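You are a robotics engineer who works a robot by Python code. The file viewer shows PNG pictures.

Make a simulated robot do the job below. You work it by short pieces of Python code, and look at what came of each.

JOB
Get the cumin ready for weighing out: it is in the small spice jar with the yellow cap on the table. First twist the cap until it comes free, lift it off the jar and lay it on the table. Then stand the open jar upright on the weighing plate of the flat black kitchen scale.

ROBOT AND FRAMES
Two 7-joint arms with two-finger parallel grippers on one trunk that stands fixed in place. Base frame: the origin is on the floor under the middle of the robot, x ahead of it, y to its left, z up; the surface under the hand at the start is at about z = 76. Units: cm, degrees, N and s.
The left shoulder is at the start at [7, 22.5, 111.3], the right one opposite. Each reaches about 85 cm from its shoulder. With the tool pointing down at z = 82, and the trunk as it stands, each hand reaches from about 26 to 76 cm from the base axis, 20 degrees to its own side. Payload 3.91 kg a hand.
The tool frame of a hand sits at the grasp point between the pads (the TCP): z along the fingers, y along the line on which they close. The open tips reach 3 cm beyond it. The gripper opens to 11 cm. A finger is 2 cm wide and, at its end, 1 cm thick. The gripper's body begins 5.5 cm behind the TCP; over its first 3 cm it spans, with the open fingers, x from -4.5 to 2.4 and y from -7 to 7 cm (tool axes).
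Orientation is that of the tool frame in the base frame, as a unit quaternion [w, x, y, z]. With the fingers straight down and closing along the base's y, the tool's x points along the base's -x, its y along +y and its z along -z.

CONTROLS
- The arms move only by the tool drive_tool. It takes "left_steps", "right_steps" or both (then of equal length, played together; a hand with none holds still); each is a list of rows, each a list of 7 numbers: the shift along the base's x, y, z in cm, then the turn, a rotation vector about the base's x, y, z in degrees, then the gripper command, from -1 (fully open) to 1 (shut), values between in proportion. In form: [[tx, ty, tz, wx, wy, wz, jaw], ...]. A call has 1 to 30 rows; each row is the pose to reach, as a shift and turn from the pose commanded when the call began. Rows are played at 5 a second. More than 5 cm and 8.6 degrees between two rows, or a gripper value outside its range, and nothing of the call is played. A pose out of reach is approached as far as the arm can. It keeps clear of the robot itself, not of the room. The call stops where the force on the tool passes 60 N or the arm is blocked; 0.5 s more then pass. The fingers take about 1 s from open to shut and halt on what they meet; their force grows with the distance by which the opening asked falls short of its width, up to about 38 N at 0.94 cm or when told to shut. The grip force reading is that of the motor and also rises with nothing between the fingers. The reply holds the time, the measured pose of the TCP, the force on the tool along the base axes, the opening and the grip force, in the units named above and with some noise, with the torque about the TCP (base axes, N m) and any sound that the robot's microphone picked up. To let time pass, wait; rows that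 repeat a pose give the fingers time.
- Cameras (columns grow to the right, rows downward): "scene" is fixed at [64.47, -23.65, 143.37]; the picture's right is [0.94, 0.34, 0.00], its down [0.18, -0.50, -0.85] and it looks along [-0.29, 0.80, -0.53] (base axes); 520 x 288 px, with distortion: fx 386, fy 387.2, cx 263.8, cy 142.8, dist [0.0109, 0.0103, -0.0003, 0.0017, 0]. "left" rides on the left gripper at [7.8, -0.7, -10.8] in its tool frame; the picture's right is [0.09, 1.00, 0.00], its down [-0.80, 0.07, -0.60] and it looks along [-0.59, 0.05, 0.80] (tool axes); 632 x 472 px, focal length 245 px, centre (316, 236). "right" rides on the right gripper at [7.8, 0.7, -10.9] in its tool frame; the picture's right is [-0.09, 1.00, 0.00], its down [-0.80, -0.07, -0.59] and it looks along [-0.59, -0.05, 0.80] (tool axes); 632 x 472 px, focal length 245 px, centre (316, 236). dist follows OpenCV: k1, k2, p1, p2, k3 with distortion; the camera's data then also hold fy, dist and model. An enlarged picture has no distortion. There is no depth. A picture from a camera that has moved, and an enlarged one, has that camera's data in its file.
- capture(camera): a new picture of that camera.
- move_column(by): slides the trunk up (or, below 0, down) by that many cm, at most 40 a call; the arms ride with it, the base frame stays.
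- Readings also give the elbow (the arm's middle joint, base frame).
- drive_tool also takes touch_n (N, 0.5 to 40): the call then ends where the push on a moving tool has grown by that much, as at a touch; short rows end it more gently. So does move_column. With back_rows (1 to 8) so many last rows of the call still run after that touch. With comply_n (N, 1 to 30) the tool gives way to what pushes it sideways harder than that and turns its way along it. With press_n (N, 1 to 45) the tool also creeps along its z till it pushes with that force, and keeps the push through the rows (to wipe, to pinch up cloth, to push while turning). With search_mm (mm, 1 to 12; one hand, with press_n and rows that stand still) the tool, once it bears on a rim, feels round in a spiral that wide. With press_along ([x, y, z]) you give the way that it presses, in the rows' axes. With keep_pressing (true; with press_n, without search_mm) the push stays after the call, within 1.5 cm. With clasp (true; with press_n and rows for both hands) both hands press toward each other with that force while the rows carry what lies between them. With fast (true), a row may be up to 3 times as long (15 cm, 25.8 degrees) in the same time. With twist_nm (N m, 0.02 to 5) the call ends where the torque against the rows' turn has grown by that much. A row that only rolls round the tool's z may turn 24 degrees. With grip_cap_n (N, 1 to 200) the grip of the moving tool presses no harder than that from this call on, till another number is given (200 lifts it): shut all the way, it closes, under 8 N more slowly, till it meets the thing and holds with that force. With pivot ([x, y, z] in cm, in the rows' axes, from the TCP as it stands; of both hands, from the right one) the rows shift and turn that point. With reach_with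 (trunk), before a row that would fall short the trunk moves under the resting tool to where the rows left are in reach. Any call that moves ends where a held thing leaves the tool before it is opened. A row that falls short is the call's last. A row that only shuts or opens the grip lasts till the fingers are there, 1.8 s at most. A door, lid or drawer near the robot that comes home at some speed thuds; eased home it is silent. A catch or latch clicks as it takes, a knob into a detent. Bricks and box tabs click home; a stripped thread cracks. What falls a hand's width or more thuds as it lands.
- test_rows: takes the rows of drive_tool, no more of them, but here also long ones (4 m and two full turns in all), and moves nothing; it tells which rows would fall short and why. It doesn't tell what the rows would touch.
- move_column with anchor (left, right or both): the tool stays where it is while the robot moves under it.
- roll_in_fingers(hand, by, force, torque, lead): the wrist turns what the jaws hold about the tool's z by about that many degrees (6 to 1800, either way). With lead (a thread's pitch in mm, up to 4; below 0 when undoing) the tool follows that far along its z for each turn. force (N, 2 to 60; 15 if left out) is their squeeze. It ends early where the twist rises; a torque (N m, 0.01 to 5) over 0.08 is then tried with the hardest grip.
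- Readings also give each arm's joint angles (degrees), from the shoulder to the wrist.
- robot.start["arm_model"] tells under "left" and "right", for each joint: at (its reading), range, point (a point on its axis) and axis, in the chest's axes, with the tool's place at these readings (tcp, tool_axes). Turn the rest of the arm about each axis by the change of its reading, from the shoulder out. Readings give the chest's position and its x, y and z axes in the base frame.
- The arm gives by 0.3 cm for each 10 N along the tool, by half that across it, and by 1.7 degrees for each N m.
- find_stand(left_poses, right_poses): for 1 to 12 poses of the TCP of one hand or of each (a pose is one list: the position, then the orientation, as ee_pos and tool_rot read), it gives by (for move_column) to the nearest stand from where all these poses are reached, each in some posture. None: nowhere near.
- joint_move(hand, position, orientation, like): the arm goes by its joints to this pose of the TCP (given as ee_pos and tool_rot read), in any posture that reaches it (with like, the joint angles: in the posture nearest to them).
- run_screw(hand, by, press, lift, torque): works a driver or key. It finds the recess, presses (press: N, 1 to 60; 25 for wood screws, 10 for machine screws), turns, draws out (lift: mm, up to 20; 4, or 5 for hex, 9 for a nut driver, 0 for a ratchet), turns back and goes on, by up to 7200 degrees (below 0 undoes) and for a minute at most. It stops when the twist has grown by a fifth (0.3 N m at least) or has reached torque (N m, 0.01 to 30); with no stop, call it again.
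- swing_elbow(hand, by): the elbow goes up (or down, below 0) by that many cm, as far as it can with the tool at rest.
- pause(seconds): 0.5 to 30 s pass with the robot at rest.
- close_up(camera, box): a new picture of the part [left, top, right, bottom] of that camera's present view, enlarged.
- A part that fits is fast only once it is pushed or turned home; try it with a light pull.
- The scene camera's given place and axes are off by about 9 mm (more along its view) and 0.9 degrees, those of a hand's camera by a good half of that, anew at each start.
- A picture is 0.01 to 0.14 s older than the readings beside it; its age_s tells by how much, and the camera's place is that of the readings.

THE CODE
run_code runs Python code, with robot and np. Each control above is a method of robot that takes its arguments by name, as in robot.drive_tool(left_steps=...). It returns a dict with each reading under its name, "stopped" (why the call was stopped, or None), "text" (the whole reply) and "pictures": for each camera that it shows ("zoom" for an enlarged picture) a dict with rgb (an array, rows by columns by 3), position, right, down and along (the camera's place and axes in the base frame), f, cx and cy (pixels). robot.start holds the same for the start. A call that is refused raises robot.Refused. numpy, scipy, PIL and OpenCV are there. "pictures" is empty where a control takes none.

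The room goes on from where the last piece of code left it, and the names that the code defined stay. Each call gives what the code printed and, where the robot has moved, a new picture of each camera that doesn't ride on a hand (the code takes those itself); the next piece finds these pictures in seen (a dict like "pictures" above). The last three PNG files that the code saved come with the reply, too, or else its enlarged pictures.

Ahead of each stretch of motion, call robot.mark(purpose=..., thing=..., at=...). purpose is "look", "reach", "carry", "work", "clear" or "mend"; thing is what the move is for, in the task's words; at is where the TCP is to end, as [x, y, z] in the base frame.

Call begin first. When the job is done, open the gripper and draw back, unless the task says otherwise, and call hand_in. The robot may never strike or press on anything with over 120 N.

Request:
begin()

```text
The code runs in /workdir/runs/start0.
clock: 0.0
left_ee_pos: [41.2, 45.47, 104.39]
left_tool_rot: [-0.001, 0.0, 1.0, -0.001]
left_wrist_force: [-1.0, -0.9, -0.3]
left_torque: [0.01, -0.01, 0.02]
left_grip_width: 10.99
left_grip_force: 0.0
left_joint angles: [-6.0, 133.3, 5.8, 98.7, -79.5, 42.0, 107.5]
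left_elbow: [11.02, 44.31, 131.77]
right_ee_pos: [37.19, 5.37, 109.98]
right_tool_rot: [-0.001, 0.001, 1.0, -0.001]
right_wrist_force: [0.3, -0.2, -0.1]
right_torque: [-0.03, -0.01, -0.02]
right_grip_width: 11.0
right_grip_force: 0.1
right_joint angles: [154.6, 3.2, -112.8, 98.2, -59.1, 60.9, -170.8]
right_elbow: [20.66, -22.39, 138.03]
trunk travel left (down, up): [-60.8, 33.2]
chest position: [0.3, 0.2, 111.41]
chest axes: [[1.0, 0.0, -0.0031], [0.0, 1.0, -0.0021], [0.0031, 0.0021, 1.0]]
at 0 s; pictures: scene
```

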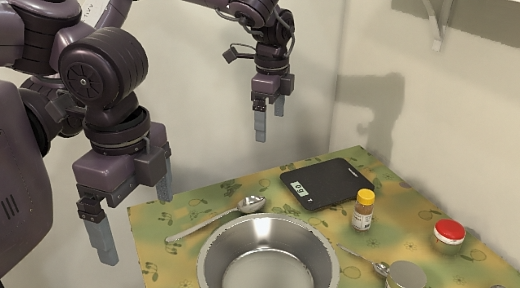

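```python
from PIL import Image
import json
def save(p,name,scale=1):
    im=Image.fromarray(np.asarray(p['rgb']).astype('uint8'))
    if scale!=1: im=im.resize((im.width*scale,im.height*scale),Image.LANCZOS)
    im.save(name)
print(robot.start.keys())
print(robot.start['arm_model'])
S0=robot.capture(camera='scene')['pictures']['scene']
L0=robot.capture(camera='left')['pictures']['left']
R0=robot.capture(camera='right')['pictures']['right']
save(S0,'s.png',3);save(L0,'l.png',2);save(R0,'r.png',2)
for p in (S0,L0,R0): print({k:v for k,v in p.items() if k!='rgb'})
```

```text
dict_keys(['stopped', 'text', 'clock', 'left_ee_pos', 'left_tool_rot', 'left_wrist_force', 'left_torque', 'left_grip_width', 'left_grip_force', 'left_joint angles', 'left_elbow', 'right_ee_pos', 'right_tool_rot', 'right_wrist_force', 'right_torque', 'right_grip_width', 'right_grip_force', 'right_joint angles', 'right_elbow', 'trunk travel left (down, up)', 'chest position', 'chest axes', 'pictures', 'arm_model'])
{'left': {'at': [-6.03, 133.34, 5.83, 98.7, -79.48, 41.98, 107.49], 'range': [[-66.0, 170.0], [-23.0, 147.0], [-147.0, 147.0], [2.0, 144.0], [-84.0, 84.0], [-115.0, 115.0], [-172.0, 172.0]], 'point': [[6.66, 15.27, 0.07], [6.66, 22.27, 0.09], [7.29, 28.8, 6.24], [10.75, 43.91, 20.56], [38.98, 40.23, 18.16], [40.52, 45.03, 12.61], [40.55, 45.05, 7.11]], 'axis': [[0.0, -1.0, -0.0021], [0.9948, 0.0002, -0.102], [-0.07, -0.7258, -0.6843], [0.0272, 0.6843, -0.7287], [-0.22, -0.707, -0.6721], [-0.9538, 0.3006, -0.0039], [-0.0051, -0.0031, 1.0]], 'slides': [False, False, False, False, False, False, False], 'tcp': [40.62, 45.09, -6.39], 'tool_axes': [[-1.0, 0.0001, -0.0051], [0.0001, 1.0, 0.0031], [0.0051, 0.0031, -1.0]]}, 'right': {'at': [154.55, 3.16, -112.77, 98.2, -59.13, 60.94, -170.85], 'range':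 [[-66.0, 170.0], [-23.0, 147.0], [-147.0, 147.0], [2.0, 144.0], [-84.0, 84.0], [-115.0, 115.0], [-172.0, 172.0]], 'point': [[6.66, -15.73, 0.01], [6.66, -22.73, -0.01], [10.5, -23.24, 8.12], [20.19, -22.6, 26.84], [29.89, 3.76, 21.61], [36.38, 4.82, 18.01], [36.41, 4.83, 12.51]], 'axis': [[0.0, -1.0, -0.0021], [0.9043, 0.0009, -0.4269], [0.4263, -0.057, 0.9028], [-0.8247, 0.3857, 0.4137], [0.4749, 0.075, 0.8768], [-0.1594, 0.9872, 0.002], [0.0053, 0.0028, -1.0]], 'slides': [False, False, False, False, False, False, False], 'tcp': [36.48, 4.87, -0.99], 'tool_axes': [[-1.0, -0.0004, -0.0053], [-0.0004, 1.0, 0.0028], [0.0053, 0.0028, -1.0]]}}
{'position': array([ 64.47, -23.65, 143.37]), 'right': array([0.9396, 0.3423, 0.    ]), 'down': array([ 0.1806, -0.4958, -0.8494]), 'along': array([-0.2907,  0.7981, -0.5277]), 'f': 386.0, 'cx': 263.8, 'cy': 142.8, 'fy': 387.2, 'dist': array([ 0.0109,  0.0103, -0.0003,  0.0017,  0.    ]), 'model': 'radial', 'age_s': 0.034}
{'position': array([ 33.69,  44.84, 115.49]), 'right': array([-8.85e-02,  9.96e-01, -4.00e-04]), 'down': array([0.801 , 0.0715, 0.5944]), 'along': array([ 0.592 ,  0.0523, -0.8042]), 'f': 245.0, 'cx': 316.0, 'cy': 236.0, 'age_s': 0.035}
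{'position': array([ 29.18,   6.03, 120.87]), 'right': array([ 8.700e-02,  9.963e-01, -6.000e-04]), 'down': array([ 0.8015, -0.0697,  0.5939]), 'along': array([ 0.5916, -0.0522, -0.8045]), 'f': 245.0, 'cx': 316.0, 'cy': 236.0, 'age_s': 0.016}
at 0 s; pictures: s.png, l.png, r.png
```

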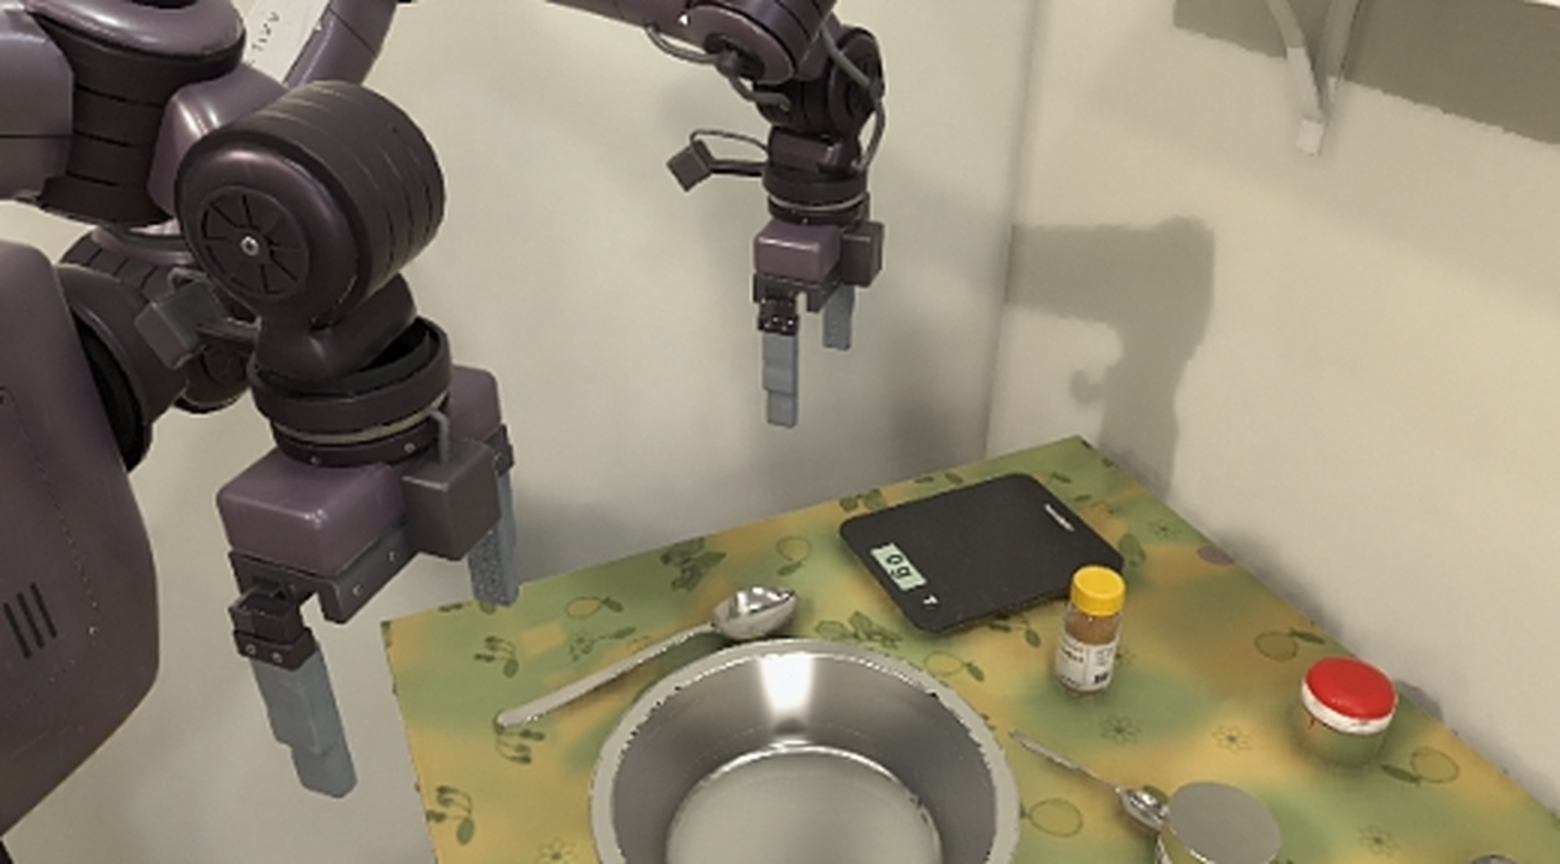

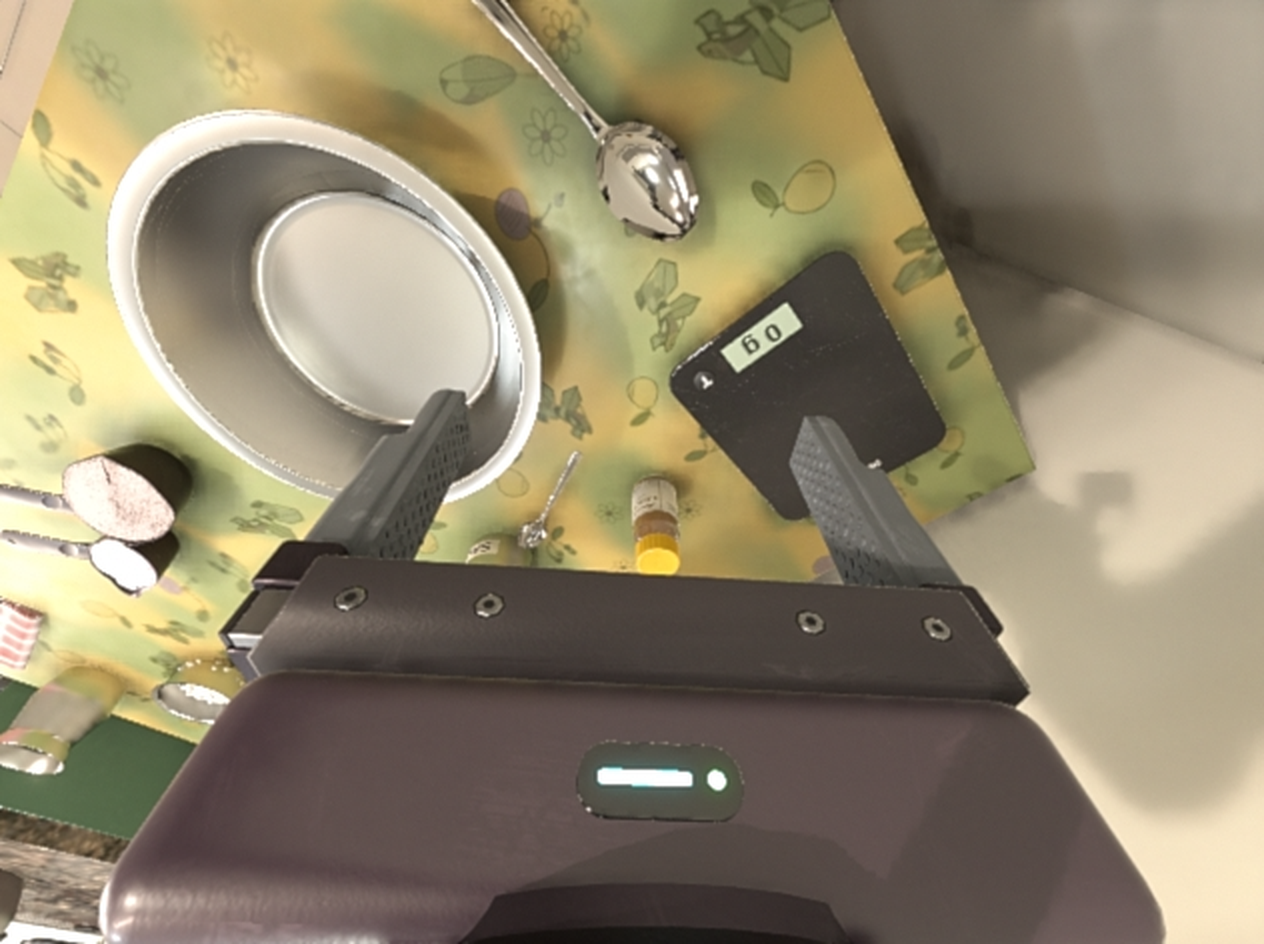

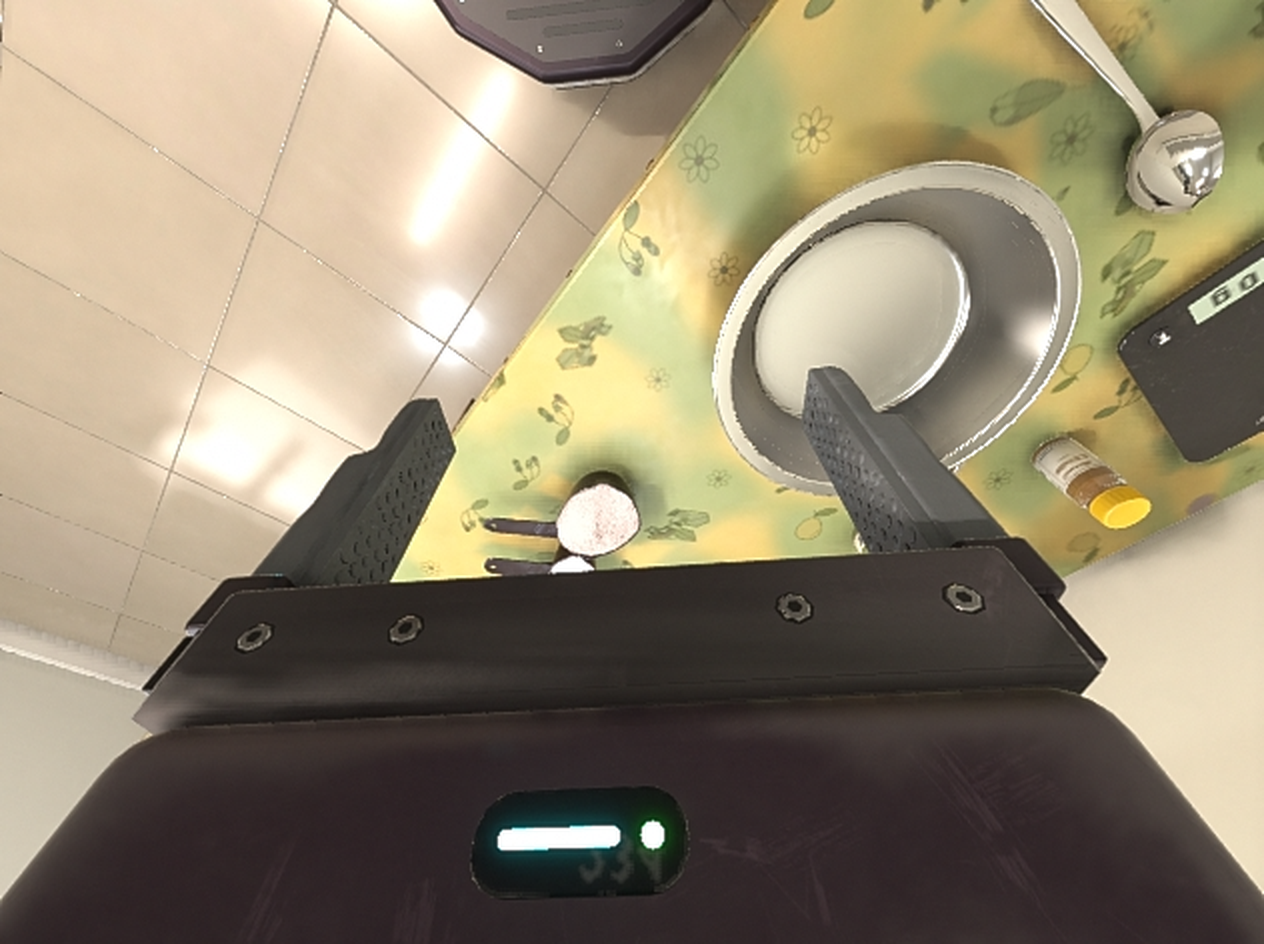

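```python
Zs=robot.close_up(camera='scene',box=[330,180,400,240])['pictures']['zoom']
Zl=robot.close_up(camera='left',box=[288,228,368,298])['pictures']['zoom']
Zr=robot.close_up(camera='right',box=[505,208,585,273])['pictures']['zoom']
for p,n in ((Zs,'s'),(Zl,'l'),(Zr,'r')):
    print(p['rgb'].shape,{k:v for k,v in p.items() if k!='rgb'}); save(p,n+'.png',2)
```

```text
(289, 520, 3) {'position': array([ 64.47, -23.65, 143.37]), 'right': array([0.9396, 0.3423, 0.    ]), 'down': array([ 0.1806, -0.4958, -0.8494]), 'along': array([-0.2907,  0.7981, -0.5277]), 'f': 1866.5, 'cx': -228.0, 'cy': -179.0, 'age_s': 0.034}
(472, 632, 3) {'position': array([ 33.69,  44.84, 115.49]), 'right': array([-8.85e-02,  9.96e-01, -4.00e-04]), 'down': array([0.801 , 0.0715, 0.5944]), 'along': array([ 0.592 ,  0.0523, -0.8042]), 'f': 1652.0, 'cx': 235.1, 'cy': 53.9, 'age_s': 0.035}
(472, 632, 3) {'position': array([ 29.18,   6.03, 120.87]), 'right': array([ 8.700e-02,  9.963e-01, -6.000e-04]), 'down': array([ 0.8015, -0.0697,  0.5939]), 'along': array([ 0.5916, -0.0522, -0.8045]), 'f': 1779.1, 'cx': -1346.9, 'cy': 203.3, 'age_s': 0.016}
at 0 s; pictures: s.png, l.png, r.png
```

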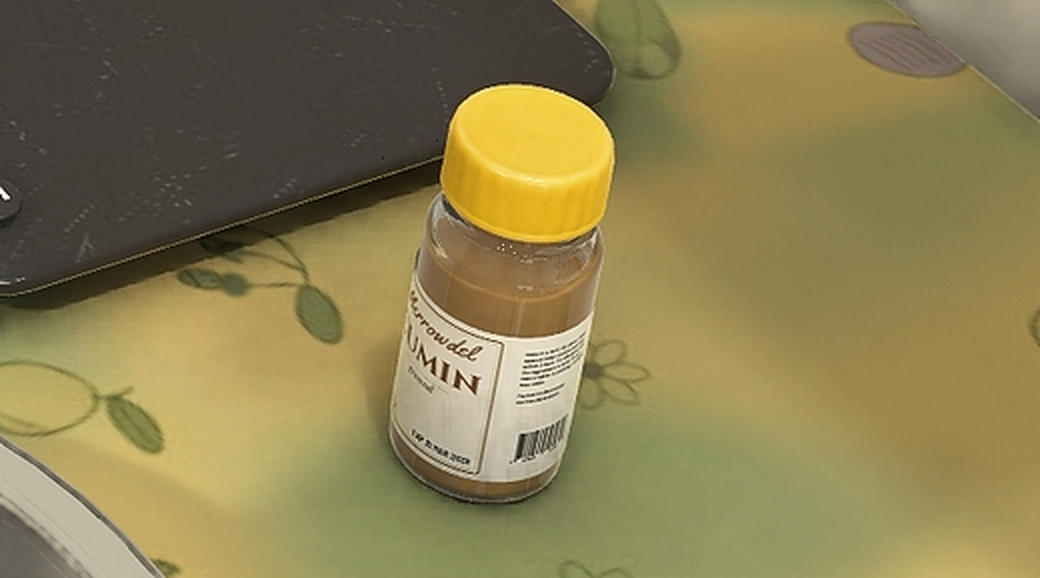

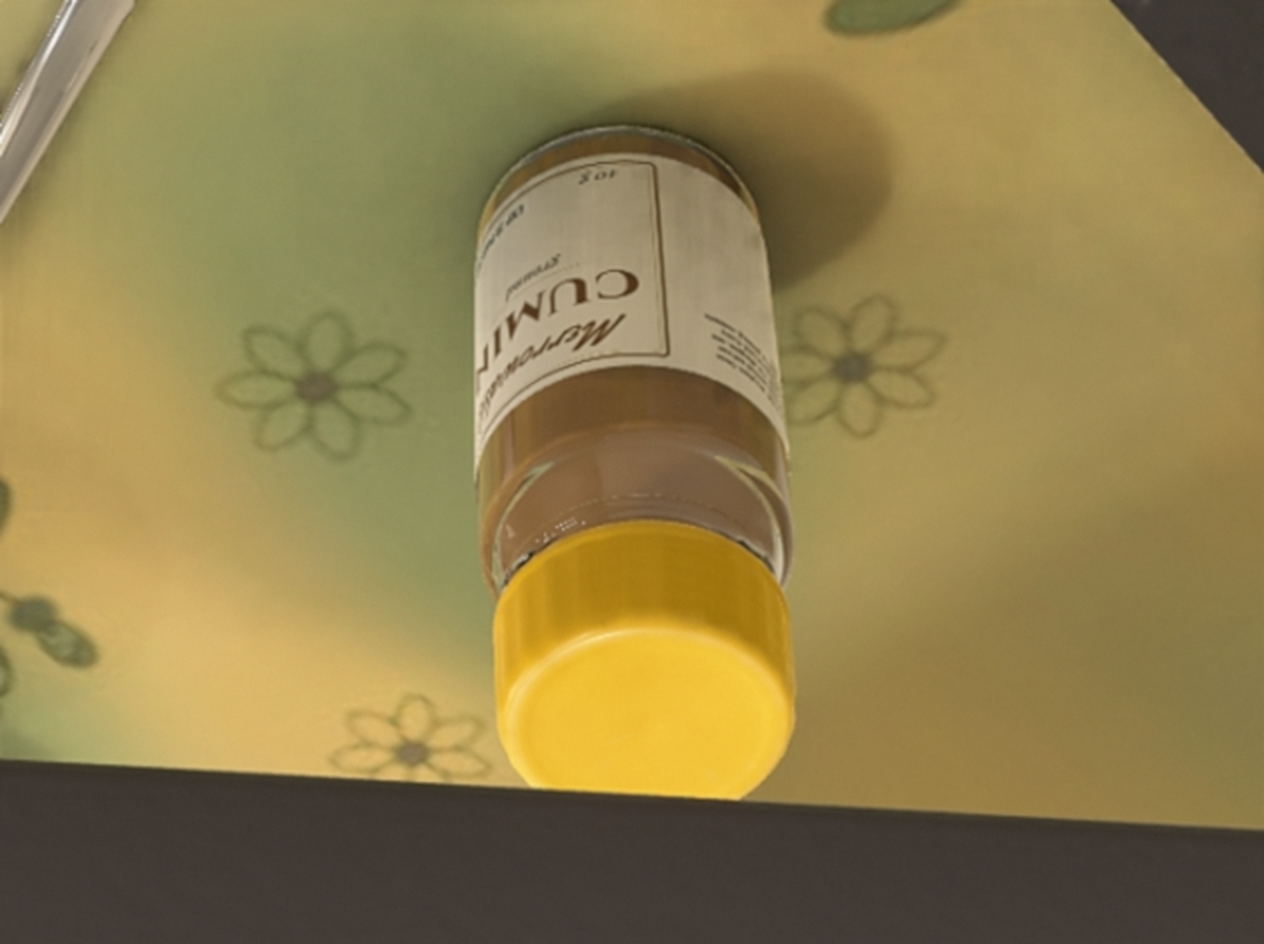

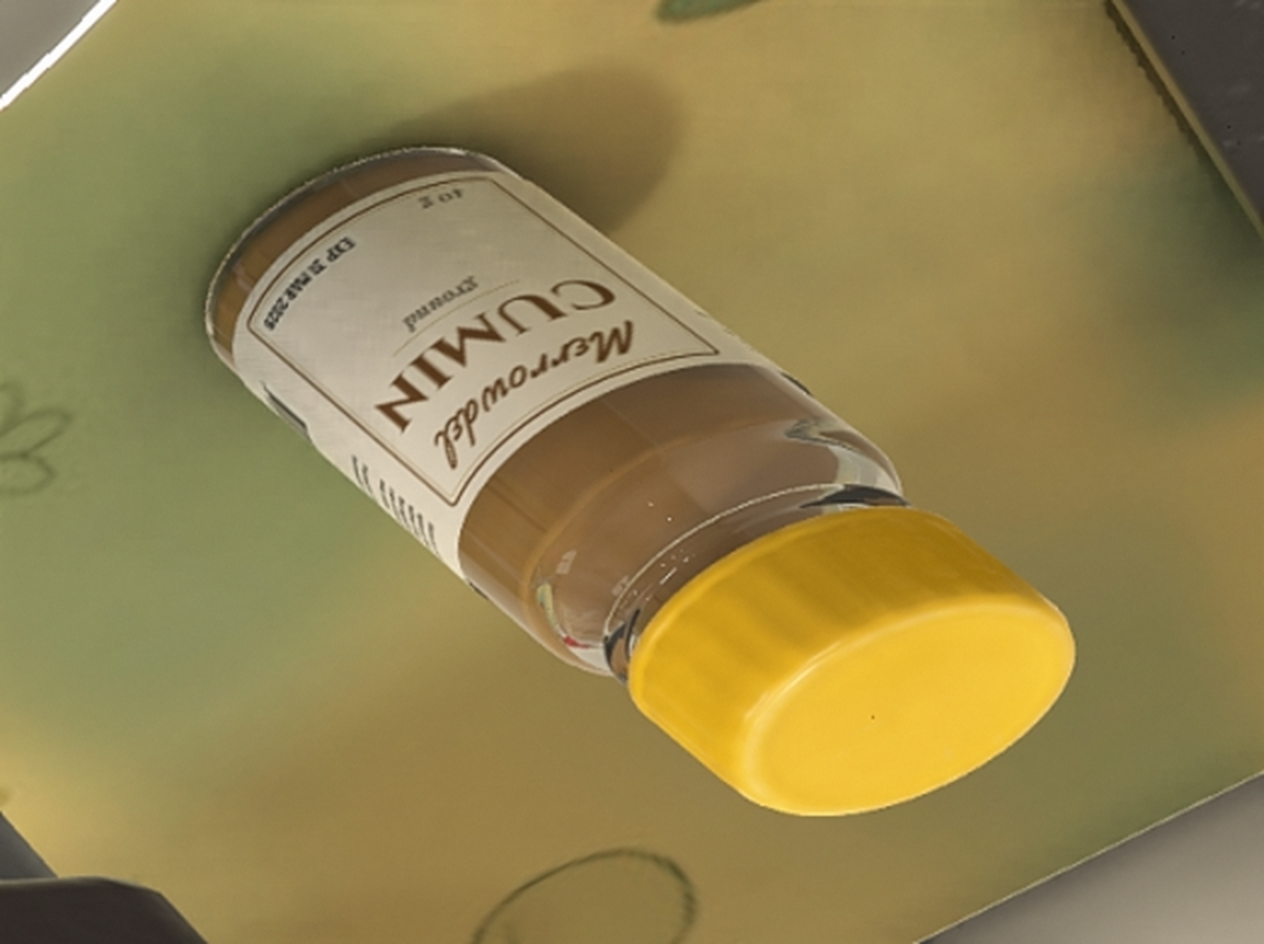

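```python
import cv2
from scipy.spatial.transform import Rotation as Rot, Slerp
np.set_printoptions(precision=2,suppress=True,linewidth=150)
def ray(p,u,v,s=1):
    u=(u+.5)/s-.5;v=(v+.5)/s-.5
    x=(u-p['cx'])/p['f'];y=(v-p['cy'])/p.get('fy',p['f'])
    if 'dist' in p:
        x,y=cv2.undistortPoints(np.array([[[x,y]]],float),np.eye(3),np.array(p['dist']))[0,0]
    d=x*np.array(p['right'])+y*np.array(p['down'])+np.array(p['along'])
    return np.array(p['position'],float),d/np.linalg.norm(d)
def onz(p,u,v,z,s=1):
    o,d=ray(p,u,v,s);return o+d*(z-o[2])/d[2]
def tri(*rs):
    A=sum(np.eye(3)-np.outer(d,d) for o,d in rs);b=sum((np.eye(3)-np.outer(d,d))@o for o,d in rs)
    X=np.linalg.solve(A,b);return X,np.array([np.linalg.norm(np.cross(X-o,d)) for o,d in rs])
def proj(p,X):
    X=np.asarray(X,float)-p['position'];z=X@p['along'];x=X@p['right']/z;y=X@p['down']/z
    if 'dist' in p:
        k1,k2,p1,p2,k3=p['dist'];r2=x*x+y*y;c=1+k1*r2+k2*r2*r2
        x,y=x*c+2*p1*x*y+p2*(r2+2*x*x),y*c+p1*(r2+2*y*y)+2*p2*x*y
    return np.stack([x*p['f']+p['cx'],y*p.get('fy',p['f'])+p['cy']],-1)
print('cap top',tri(ray(Zs,533,131,2),ray(Zl,647,724,2),ray(Zr,908,704,2)), tri(ray(Zl,647,724,2),ray(Zr,908,704,2)))
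print('flower',tri(ray(Zs,596,370,2),ray(Zl,850,367,2)))
print('flower',tri(ray(S0,1119,729,3),ray(Zl,315,386,2),ray(R0,997,479,2)))
print('flower',tri(ray(S0,1230,737,3),ray(Zl,411,753,2)))
print('flower',tri(ray(L0,546,135,2),ray(R0,1071,139,2)))
print('flower',tri(ray(L0,232,62,2),ray(R0,812,131,2),ray(S0,556,853,3)))
print('flower',tri(ray(L0,101,71,2),ray(R0,698,161,2)))
print('T',tri(ray(L0,704,381,2),ray(R0,1162,338,2),ray(S0,930,601,3)))
def topmap(p,z,x0=10,x1=100,y0=-10,y1=90,k=10):
    xs=np.arange(x1,x0,-1/k);ys=np.arange(y1,y0,-1/k)
    X,Y=np.meshgrid(xs,ys,indexing='ij');P=np.stack([X,Y,np.full_like(X,z)],-1)
    uv=proj(p,P).astype('float32')
    im=cv2.remap(np.asarray(p['rgb']).astype('uint8'),uv[...,0],uv[...,1],cv2.INTER_CUBIC)
    im=im.copy()
    for x in range(int(np.ceil(x0/10))*10,int(x1)+1,10):
        r=int((x1-x)*k);cv2.line(im,(0,r),(im.shape[1],r),(0,0,255),1);cv2.putText(im,'x%d'%x,(2,r-2),0,.5,(255,0,0),1)
    for y in range(int(np.ceil(y0/10))*10,int(y1)+1,10):
        c=int((y1-y)*k);cv2.line(im,(c,0),(c,im.shape[0]),(0,0,255),1);cv2.putText(im,'y%d'%y,(c+2,14),0,.5,(255,0,0),1)
    return im
Image.fromarray(topmap(S0,76)).save('s.png');Image.fromarray(topmap(L0,76)).save('l.png');Image.fromarray(topmap(R0,76)).save('r.png')
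```

```text
cap top (array([63.15, 49.36, 86.94]), array([0.32, 0.67, 0.42])) (array([63.81, 49.73, 86.49]), array([0.47, 0.47]))
flower (array([65.66, 53.18, 77.2 ]), array([0.54, 0.54]))
flower (array([66.7 , 44.96, 76.71]), array([0.46, 0.95, 0.65]))
flower (array([74.59, 47.16, 77.22]), array([0.64, 0.64]))
flower (array([34.68, 39.22, 75.59]), array([0.85, 0.85]))
flower (array([32.15, 19.7 , 76.54]), array([1.42, 0.79, 0.86]))
flower (array([33.75, 10.85, 74.98]), array([0.93, 0.93]))
T (array([49.85, 51.79, 79.06]), array([0.91, 0.6 , 0.4 ]))
at 0 s; pictures: s.png, l.png, r.png
```

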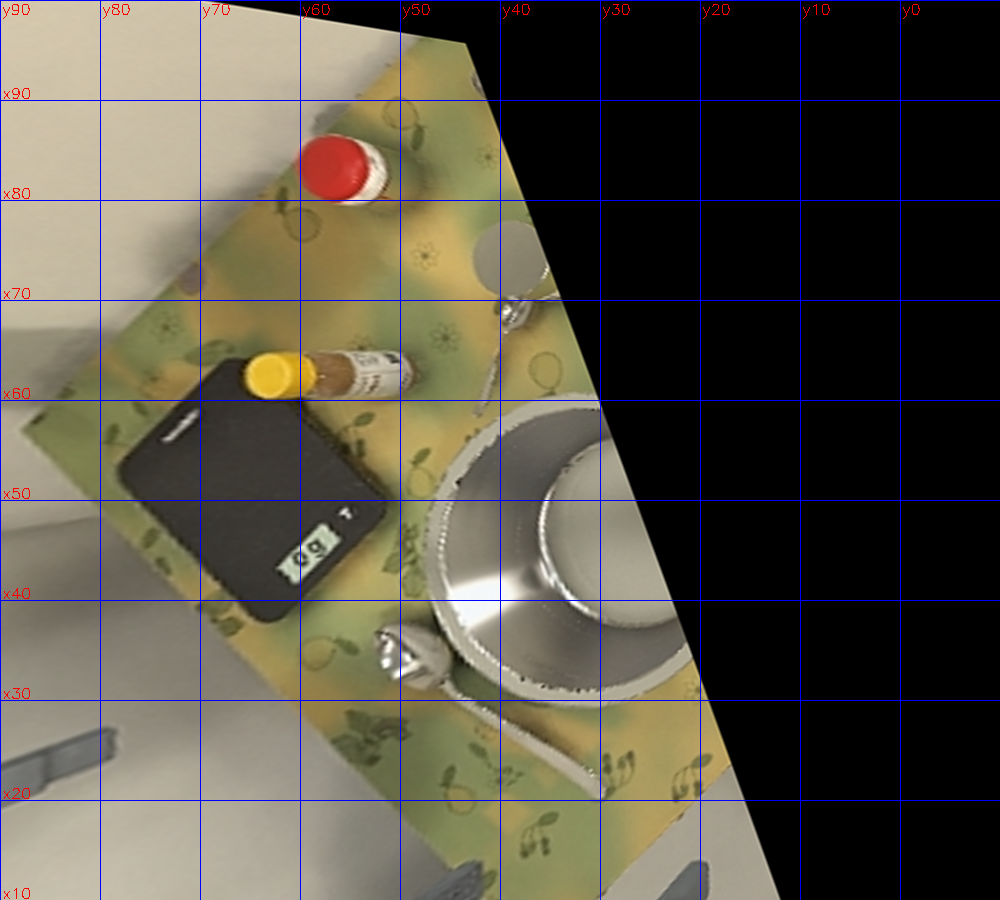

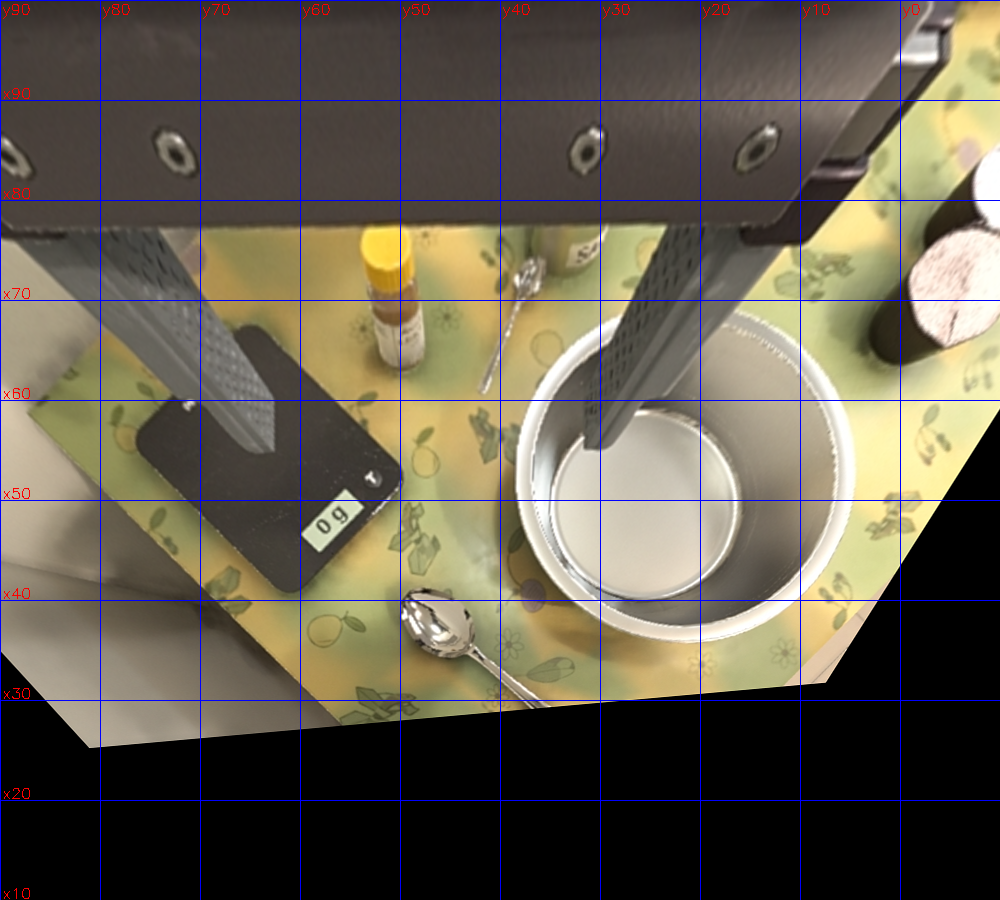

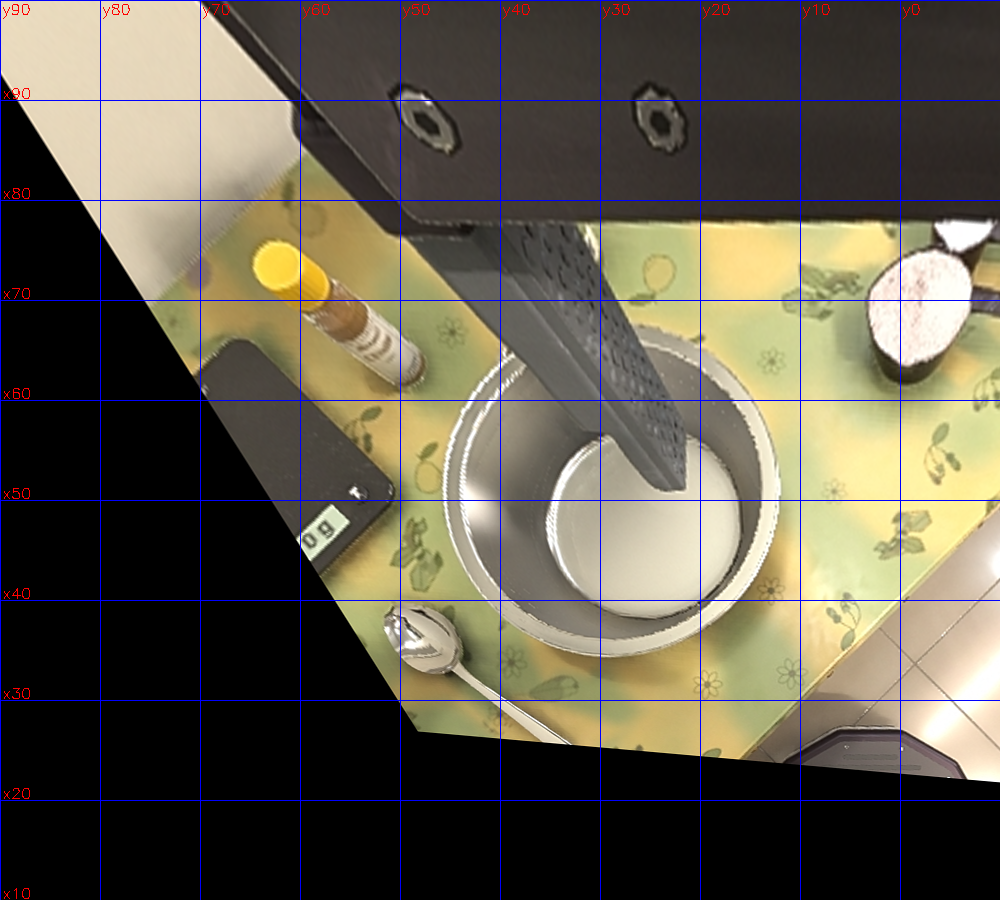

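```python
def onplane(p,u,v,n,c,s=1):
    o,d=ray(p,u,v,s);n=np.array(n,float);return o+d*(c-o@n)/(d@n)
print('table corners',onz(S0,1080,435,76,3),onz(S0,382,621,76,3),onz(S0,1559,820,76,3))
for c in (146,150):
    print('wall corner',onplane(S0,990,420,[1,1,0],c,3),onplane(S0,1025,130,[1,1,0],c,3),'bracket',onplane(S0,1310,150,[1,1,0],c,3))
# bowl rim fit
from scipy.optimize import least_squares
rimL=[(108,240),(170,128),(255,110),(400,160),(500,260),(541,370),(515,455),(250,463),(150,365)]
rimR=[(713,375),(745,270),(850,185),(955,161),(1050,195),(1081,270),(1050,370),(960,465),(800,490),(735,450)]
rimS=[(590,800),(620,715),(700,657),(795,638),(900,660),(985,725),(1018,810)]
def f(q):
    return [np.linalg.norm(onz(p,u,v,q[2],s)[:2]-q[:2])-q[3] for p,pts,s in((L0,rimL,2),(R0,rimR,2),(S0,rimS,3)) for u,v in pts]
r=least_squares(f,[48,26,84,13]);print('bowl',r.x,np.std(r.fun))
FL=robot.close_up(camera='left',box=[180,170,470,310])['pictures']['zoom']
FL1=robot.close_up(camera='left',box=[170,180,276,260])['pictures']['zoom']
FL2=robot.close_up(camera='left',box=[370,190,476,270])['pictures']['zoom']
FS=robot.close_up(camera='scene',box=[200,35,330,150])['pictures']['zoom']
save(FL1,'l.png',2);save(FL2,'r.png',2);save(FS,'s.png',3)
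```

```text
table corners [57.26 87.9  76.  ] [ 4.55 36.38 76.  ] [96.38 47.59 76.  ]
wall corner [ 45.41 100.59  68.16] [ 45.93 100.07 104.88] bracket [ 72.1   73.9  113.75]
wall corner [ 44.68 105.32  65.3 ] [ 45.22 104.78 103.42] bracket [ 72.39  77.61 112.63]
bowl [47.82 25.52 83.54 13.85] 0.757085922710929
at 0 s; pictures: l.png, r.png, s.png
```

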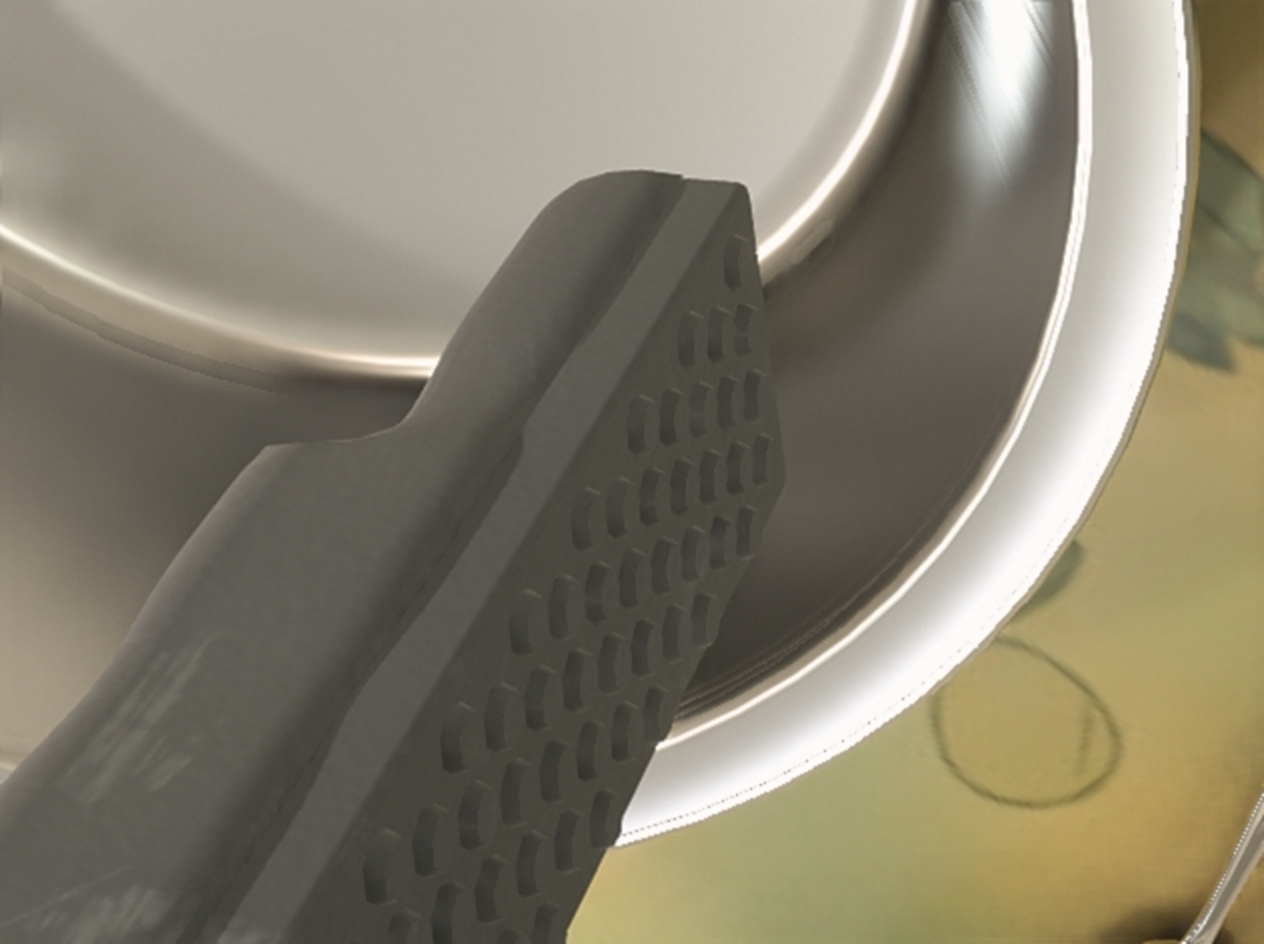

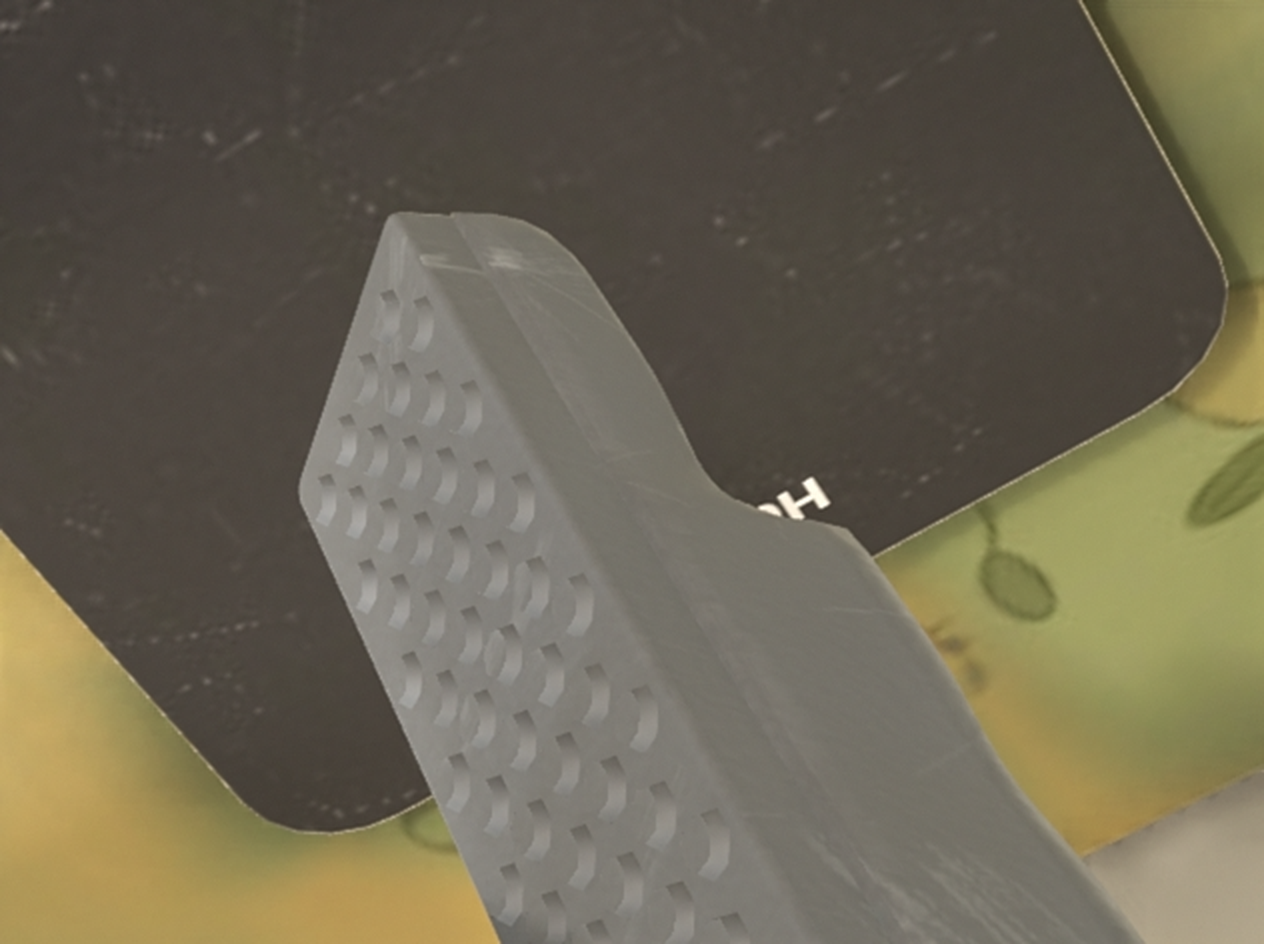

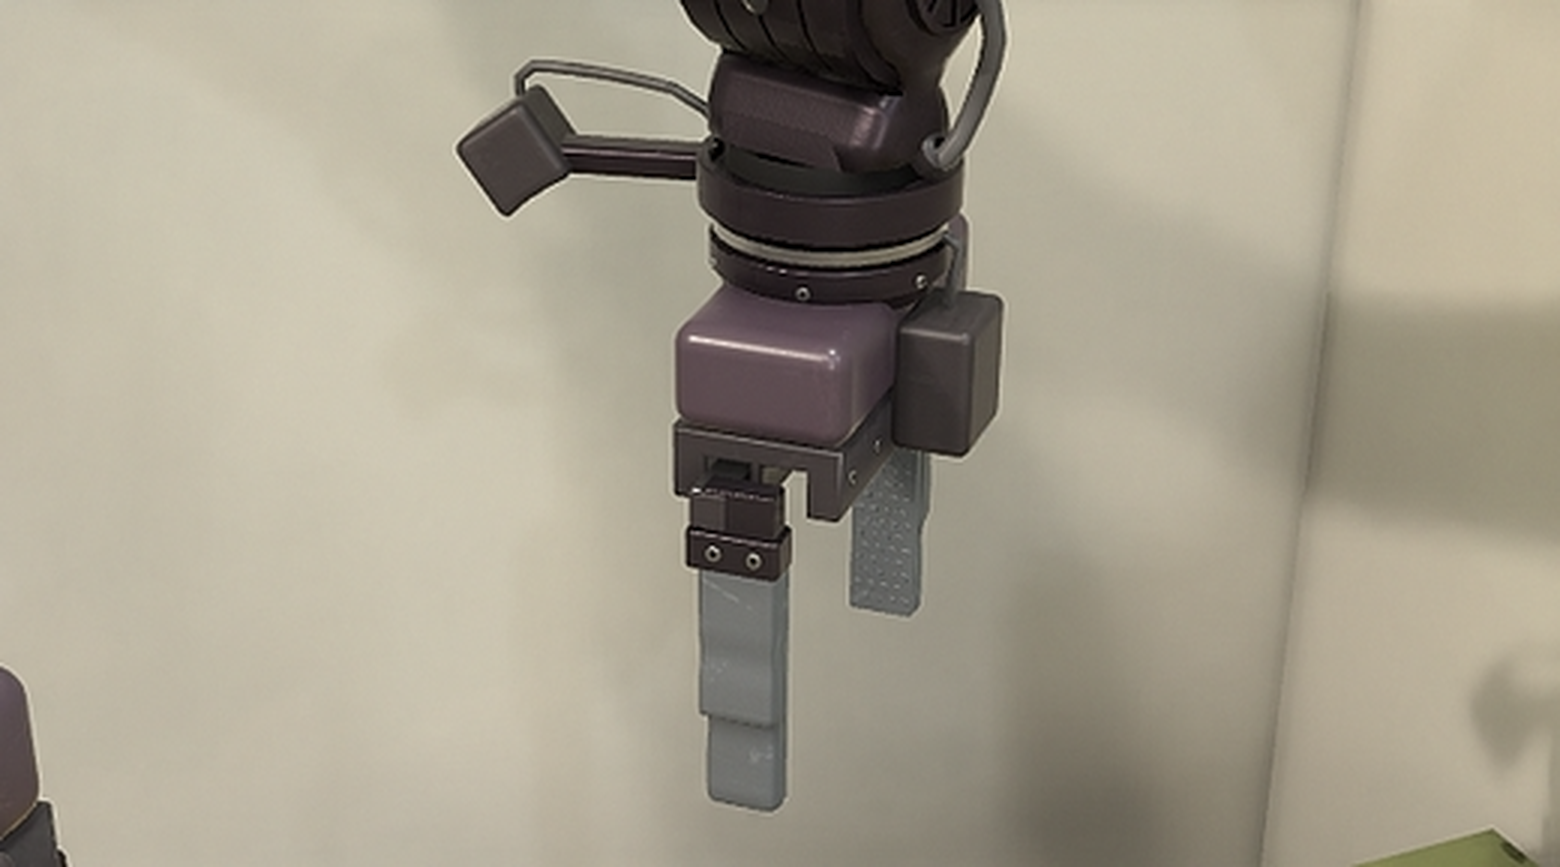

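```python
AM=robot.start['arm_model']; st=robot.start
CH=np.array(st['chest position']);CA=np.array(st['chest axes']).T
def q2R(q): return Rot.from_quat([q[1],q[2],q[3],q[0]])
def R2q(R): x,y,z,w=R.as_quat();return [float(w),float(x),float(y),float(z)]
def fk(h,q,dz=0,full=False):
    m=AM[h];R=np.eye(3);t=np.zeros(3);pts=[]
    for i in range(7):
        a=np.array(m['axis'][i]);a=a/np.linalg.norm(a);p=np.array(m['point'][i])
        pts.append(R@p+t)
        Ri=cv2.Rodrigues(a*np.radians(q[i]-m['at'][i]))[0]
        t=R@(p-Ri@p)+t;R=R@Ri
    P=CA@(R@np.array(m['tcp'])+t)+CH+[0,0,dz];RR=CA@R@np.array(m['tool_axes']).T
    if full: return P,RR,np.array(pts)@CA.T+CH+[0,0,dz]
    return P,RR
def ik(h,P,R,q0,dz=0,w=0.01):
    rg=np.array(AM[h]['range'],float);Rm=R.as_matrix()
    def f(q):
        p,r=fk(h,q,dz);return np.r_[p-P,cv2.Rodrigues(r@Rm.T)[0].ravel()*30,w*(q-q0)]
    r=least_squares(f,np.clip(q0,rg[:,0]+1,rg[:,1]-1),bounds=(rg[:,0],rg[:,1]));return r.x,np.linalg.norm(r.fun[:6])
def side(yaw,pitch):
    y,p=np.radians([yaw,pitch]);z=np.array([np.cos(y)*np.cos(p),np.sin(y)*np.cos(p),-np.sin(p)]);x=np.array([np.cos(y)*np.sin(p),np.sin(y)*np.sin(p),np.cos(p)])
    return Rot.from_matrix(np.c_[x,np.cross(z,x),z])
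def down(yaw): return Rot.from_euler('z',yaw,degrees=True)*q2R([0,0,1,0])
qL=np.array(st['left_joint angles']);qR=np.array(st['right_joint angles'])
print(fk('left',qL,full=True));print(fk('right',qR,full=True))
rng=np.random.default_rng(0)
for yaw in (0,10):
    R=side(yaw,15);P=np.array([63.5,49.5,80.4])-1.2*R.as_matrix()[:,2]
    rg=np.array(AM['left']['range'])
    print('yaw',yaw)
    for k in range(14):
        q,e=ik('left',P,R,rng.uniform(rg[:,0],rg[:,1]),w=.002)
        if e<.3: print(q.round(0),fk('left',q,full=True)[2][3].round(0))
```

```text
(array([ 40.88,  45.28, 104.79]), array([[-1., -0.,  0.],
       [-0.,  1.,  0.],
       [-0.,  0., -1.]]), array([[  6.96,  15.47, 111.43],
       [  6.96,  22.47, 111.43],
       [  7.61,  29.02, 117.56],
       [ 11.1 ,  44.17, 131.83],
       [ 39.33,  40.49, 129.36],
       [ 40.85,  45.28, 123.79],
       [ 40.86,  45.28, 118.29]]))
(array([ 36.81,   5.06, 110.33]), array([[-1.,  0.,  0.],
       [ 0.,  1.,  0.],
       [-0.,  0., -1.]]), array([[  6.96, -15.53, 111.43],
       [  6.96, -22.53, 111.43],
       [ 10.82, -23.03, 119.55],
       [ 20.55, -22.37, 138.25],
       [ 30.26,   3.98, 132.95],
       [ 36.74,   5.03, 129.33],
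       [ 36.76,   5.03, 123.83]]))
yaw 0
[  12.   15.   38.   78.  -42.  -18. -172.] [15. 31. 84.]
[ 22.   4.  54.  76. -50. -29. 172.] [19. 26. 84.]
[   7.   66.  -27.   82.    7.   -1. -112.] [10. 49. 98.]
[   1.   41.    9.   81.  -19.   -3. -141.] [ 9. 42. 89.]
[   2.   60.  -15.   82.    1.   -0. -119.] [ 9. 48. 96.]
[  62.   75. -104.   80.   26.   -6.  -89.] [ 15.  51. 106.]
[  -0.   46.    4.   81.  -14.   -2. -135.] [ 9. 44. 91.]
[ 42.  75. -79.  81.  22.  -4. -95.] [ 14.  51. 105.]
[  72.   74. -117.   80.   29.   -8.  -86.] [ 16.  51. 107.]
[  12.   69.  -36.   82.   11.   -1. -108.] [ 11.  50. 100.]
yaw 10
[   9.   11.   33.   85.  -26.  -21. -172.] [13. 29. 83.]
[ 82. -12. 126.  86. -14. -63.  71.] [ 36.  18. 106.]
[   2.   57.  -16.   86.    7.  -13. -120.] [ 9. 47. 95.]
[  94.   67. -147.   84.   33.  -26.  -75.] [ 20.  50. 111.]
[ 90.  -7. 133.  86.  -0. -64.  50.] [ 37.  20. 110.]
[102.  11. 147.  84.  29. -59.   3.] [ 36.  29. 116.]
[ 62. -17. 105.  83. -35. -55. 111.] [32. 15. 97.]
[ 19.  -2.  50.  84. -34. -28. 169.] [18. 23. 84.]
at 0 s; pictures: none, as the robot has not moved
```

```python
FR1=robot.close_up(camera='right',box=[140,190,273,290])['pictures']['zoom']
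FR2=robot.close_up(camera='right',box=[370,175,503,275])['pictures']['zoom']
SC=robot.close_up(camera='scene',box=[270,150,385,215])['pictures']['zoom']
save(FR1,'l.png',2);save(FR2,'r.png',2);save(SC,'s.png',3)
for xy,yaw in (((48,14),-40),((48,14),-30),((46,17),-30),((52,8),-40)):
    R=side(yaw,15);P=np.array([*xy,93.5])-1.2*R.as_matrix()[:,2]
    q,e=ik('left',P,R,np.array([10,68,-30,82,10,-1,-110.]))
    print(xy,yaw,'L',q.round(0),round(e,2),fk('left',q,full=True)[2][3].round(0))
    q=qR.copy()
    for a in np.linspace(0,1,12):
        q,e=ik('right',np.array(st['right_ee_pos'])*(1-a)+a*np.array([*xy,101]),down((yaw-270)*a),q)
    print('   R',q.round(0),round(e,2),fk('right',q,full=True)[2][3].round(0),proj(S0,[*xy,99]))
```

```text
(48, 14) -40 L [   7.   83.  -32.  135.    2.  -10. -111.] 0.02 [  9.  52. 107.]
   R [ 124.  -22. -112.   52.  -84.   46.  110.] 0.01 [ 30. -10. 126.] [246.69 249.52]
(48, 14) -30 L [   5.   79.  -33.  139.    6.  -25. -115.] 0.02 [  9.  52. 105.]
   R [ 124.  -22. -112.   52.  -84.   46.  100.] 0.01 [ 30. -10. 126.] [246.69 249.52]
(46, 17) -30 L [   4.   94.  -40.  142.   19.  -19. -111.] 0.02 [  8.  52. 112.]
   R [ 127.  -23. -112.   57.  -77.   49.  110.] 0.84 [ 29.  -9. 127.] [242.14 232.61]
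(52, 8) -40 L [  21.   61.  -39.  128.  -13.  -20. -116.] 0.02 [14. 48. 97.]
   R [ 122.  -14. -114.   54.  -84.   44.  104.] 0.01 [ 32. -14. 126.] [257.37 289.17]
at 0 s; pictures: l.png, r.png, s.png
```

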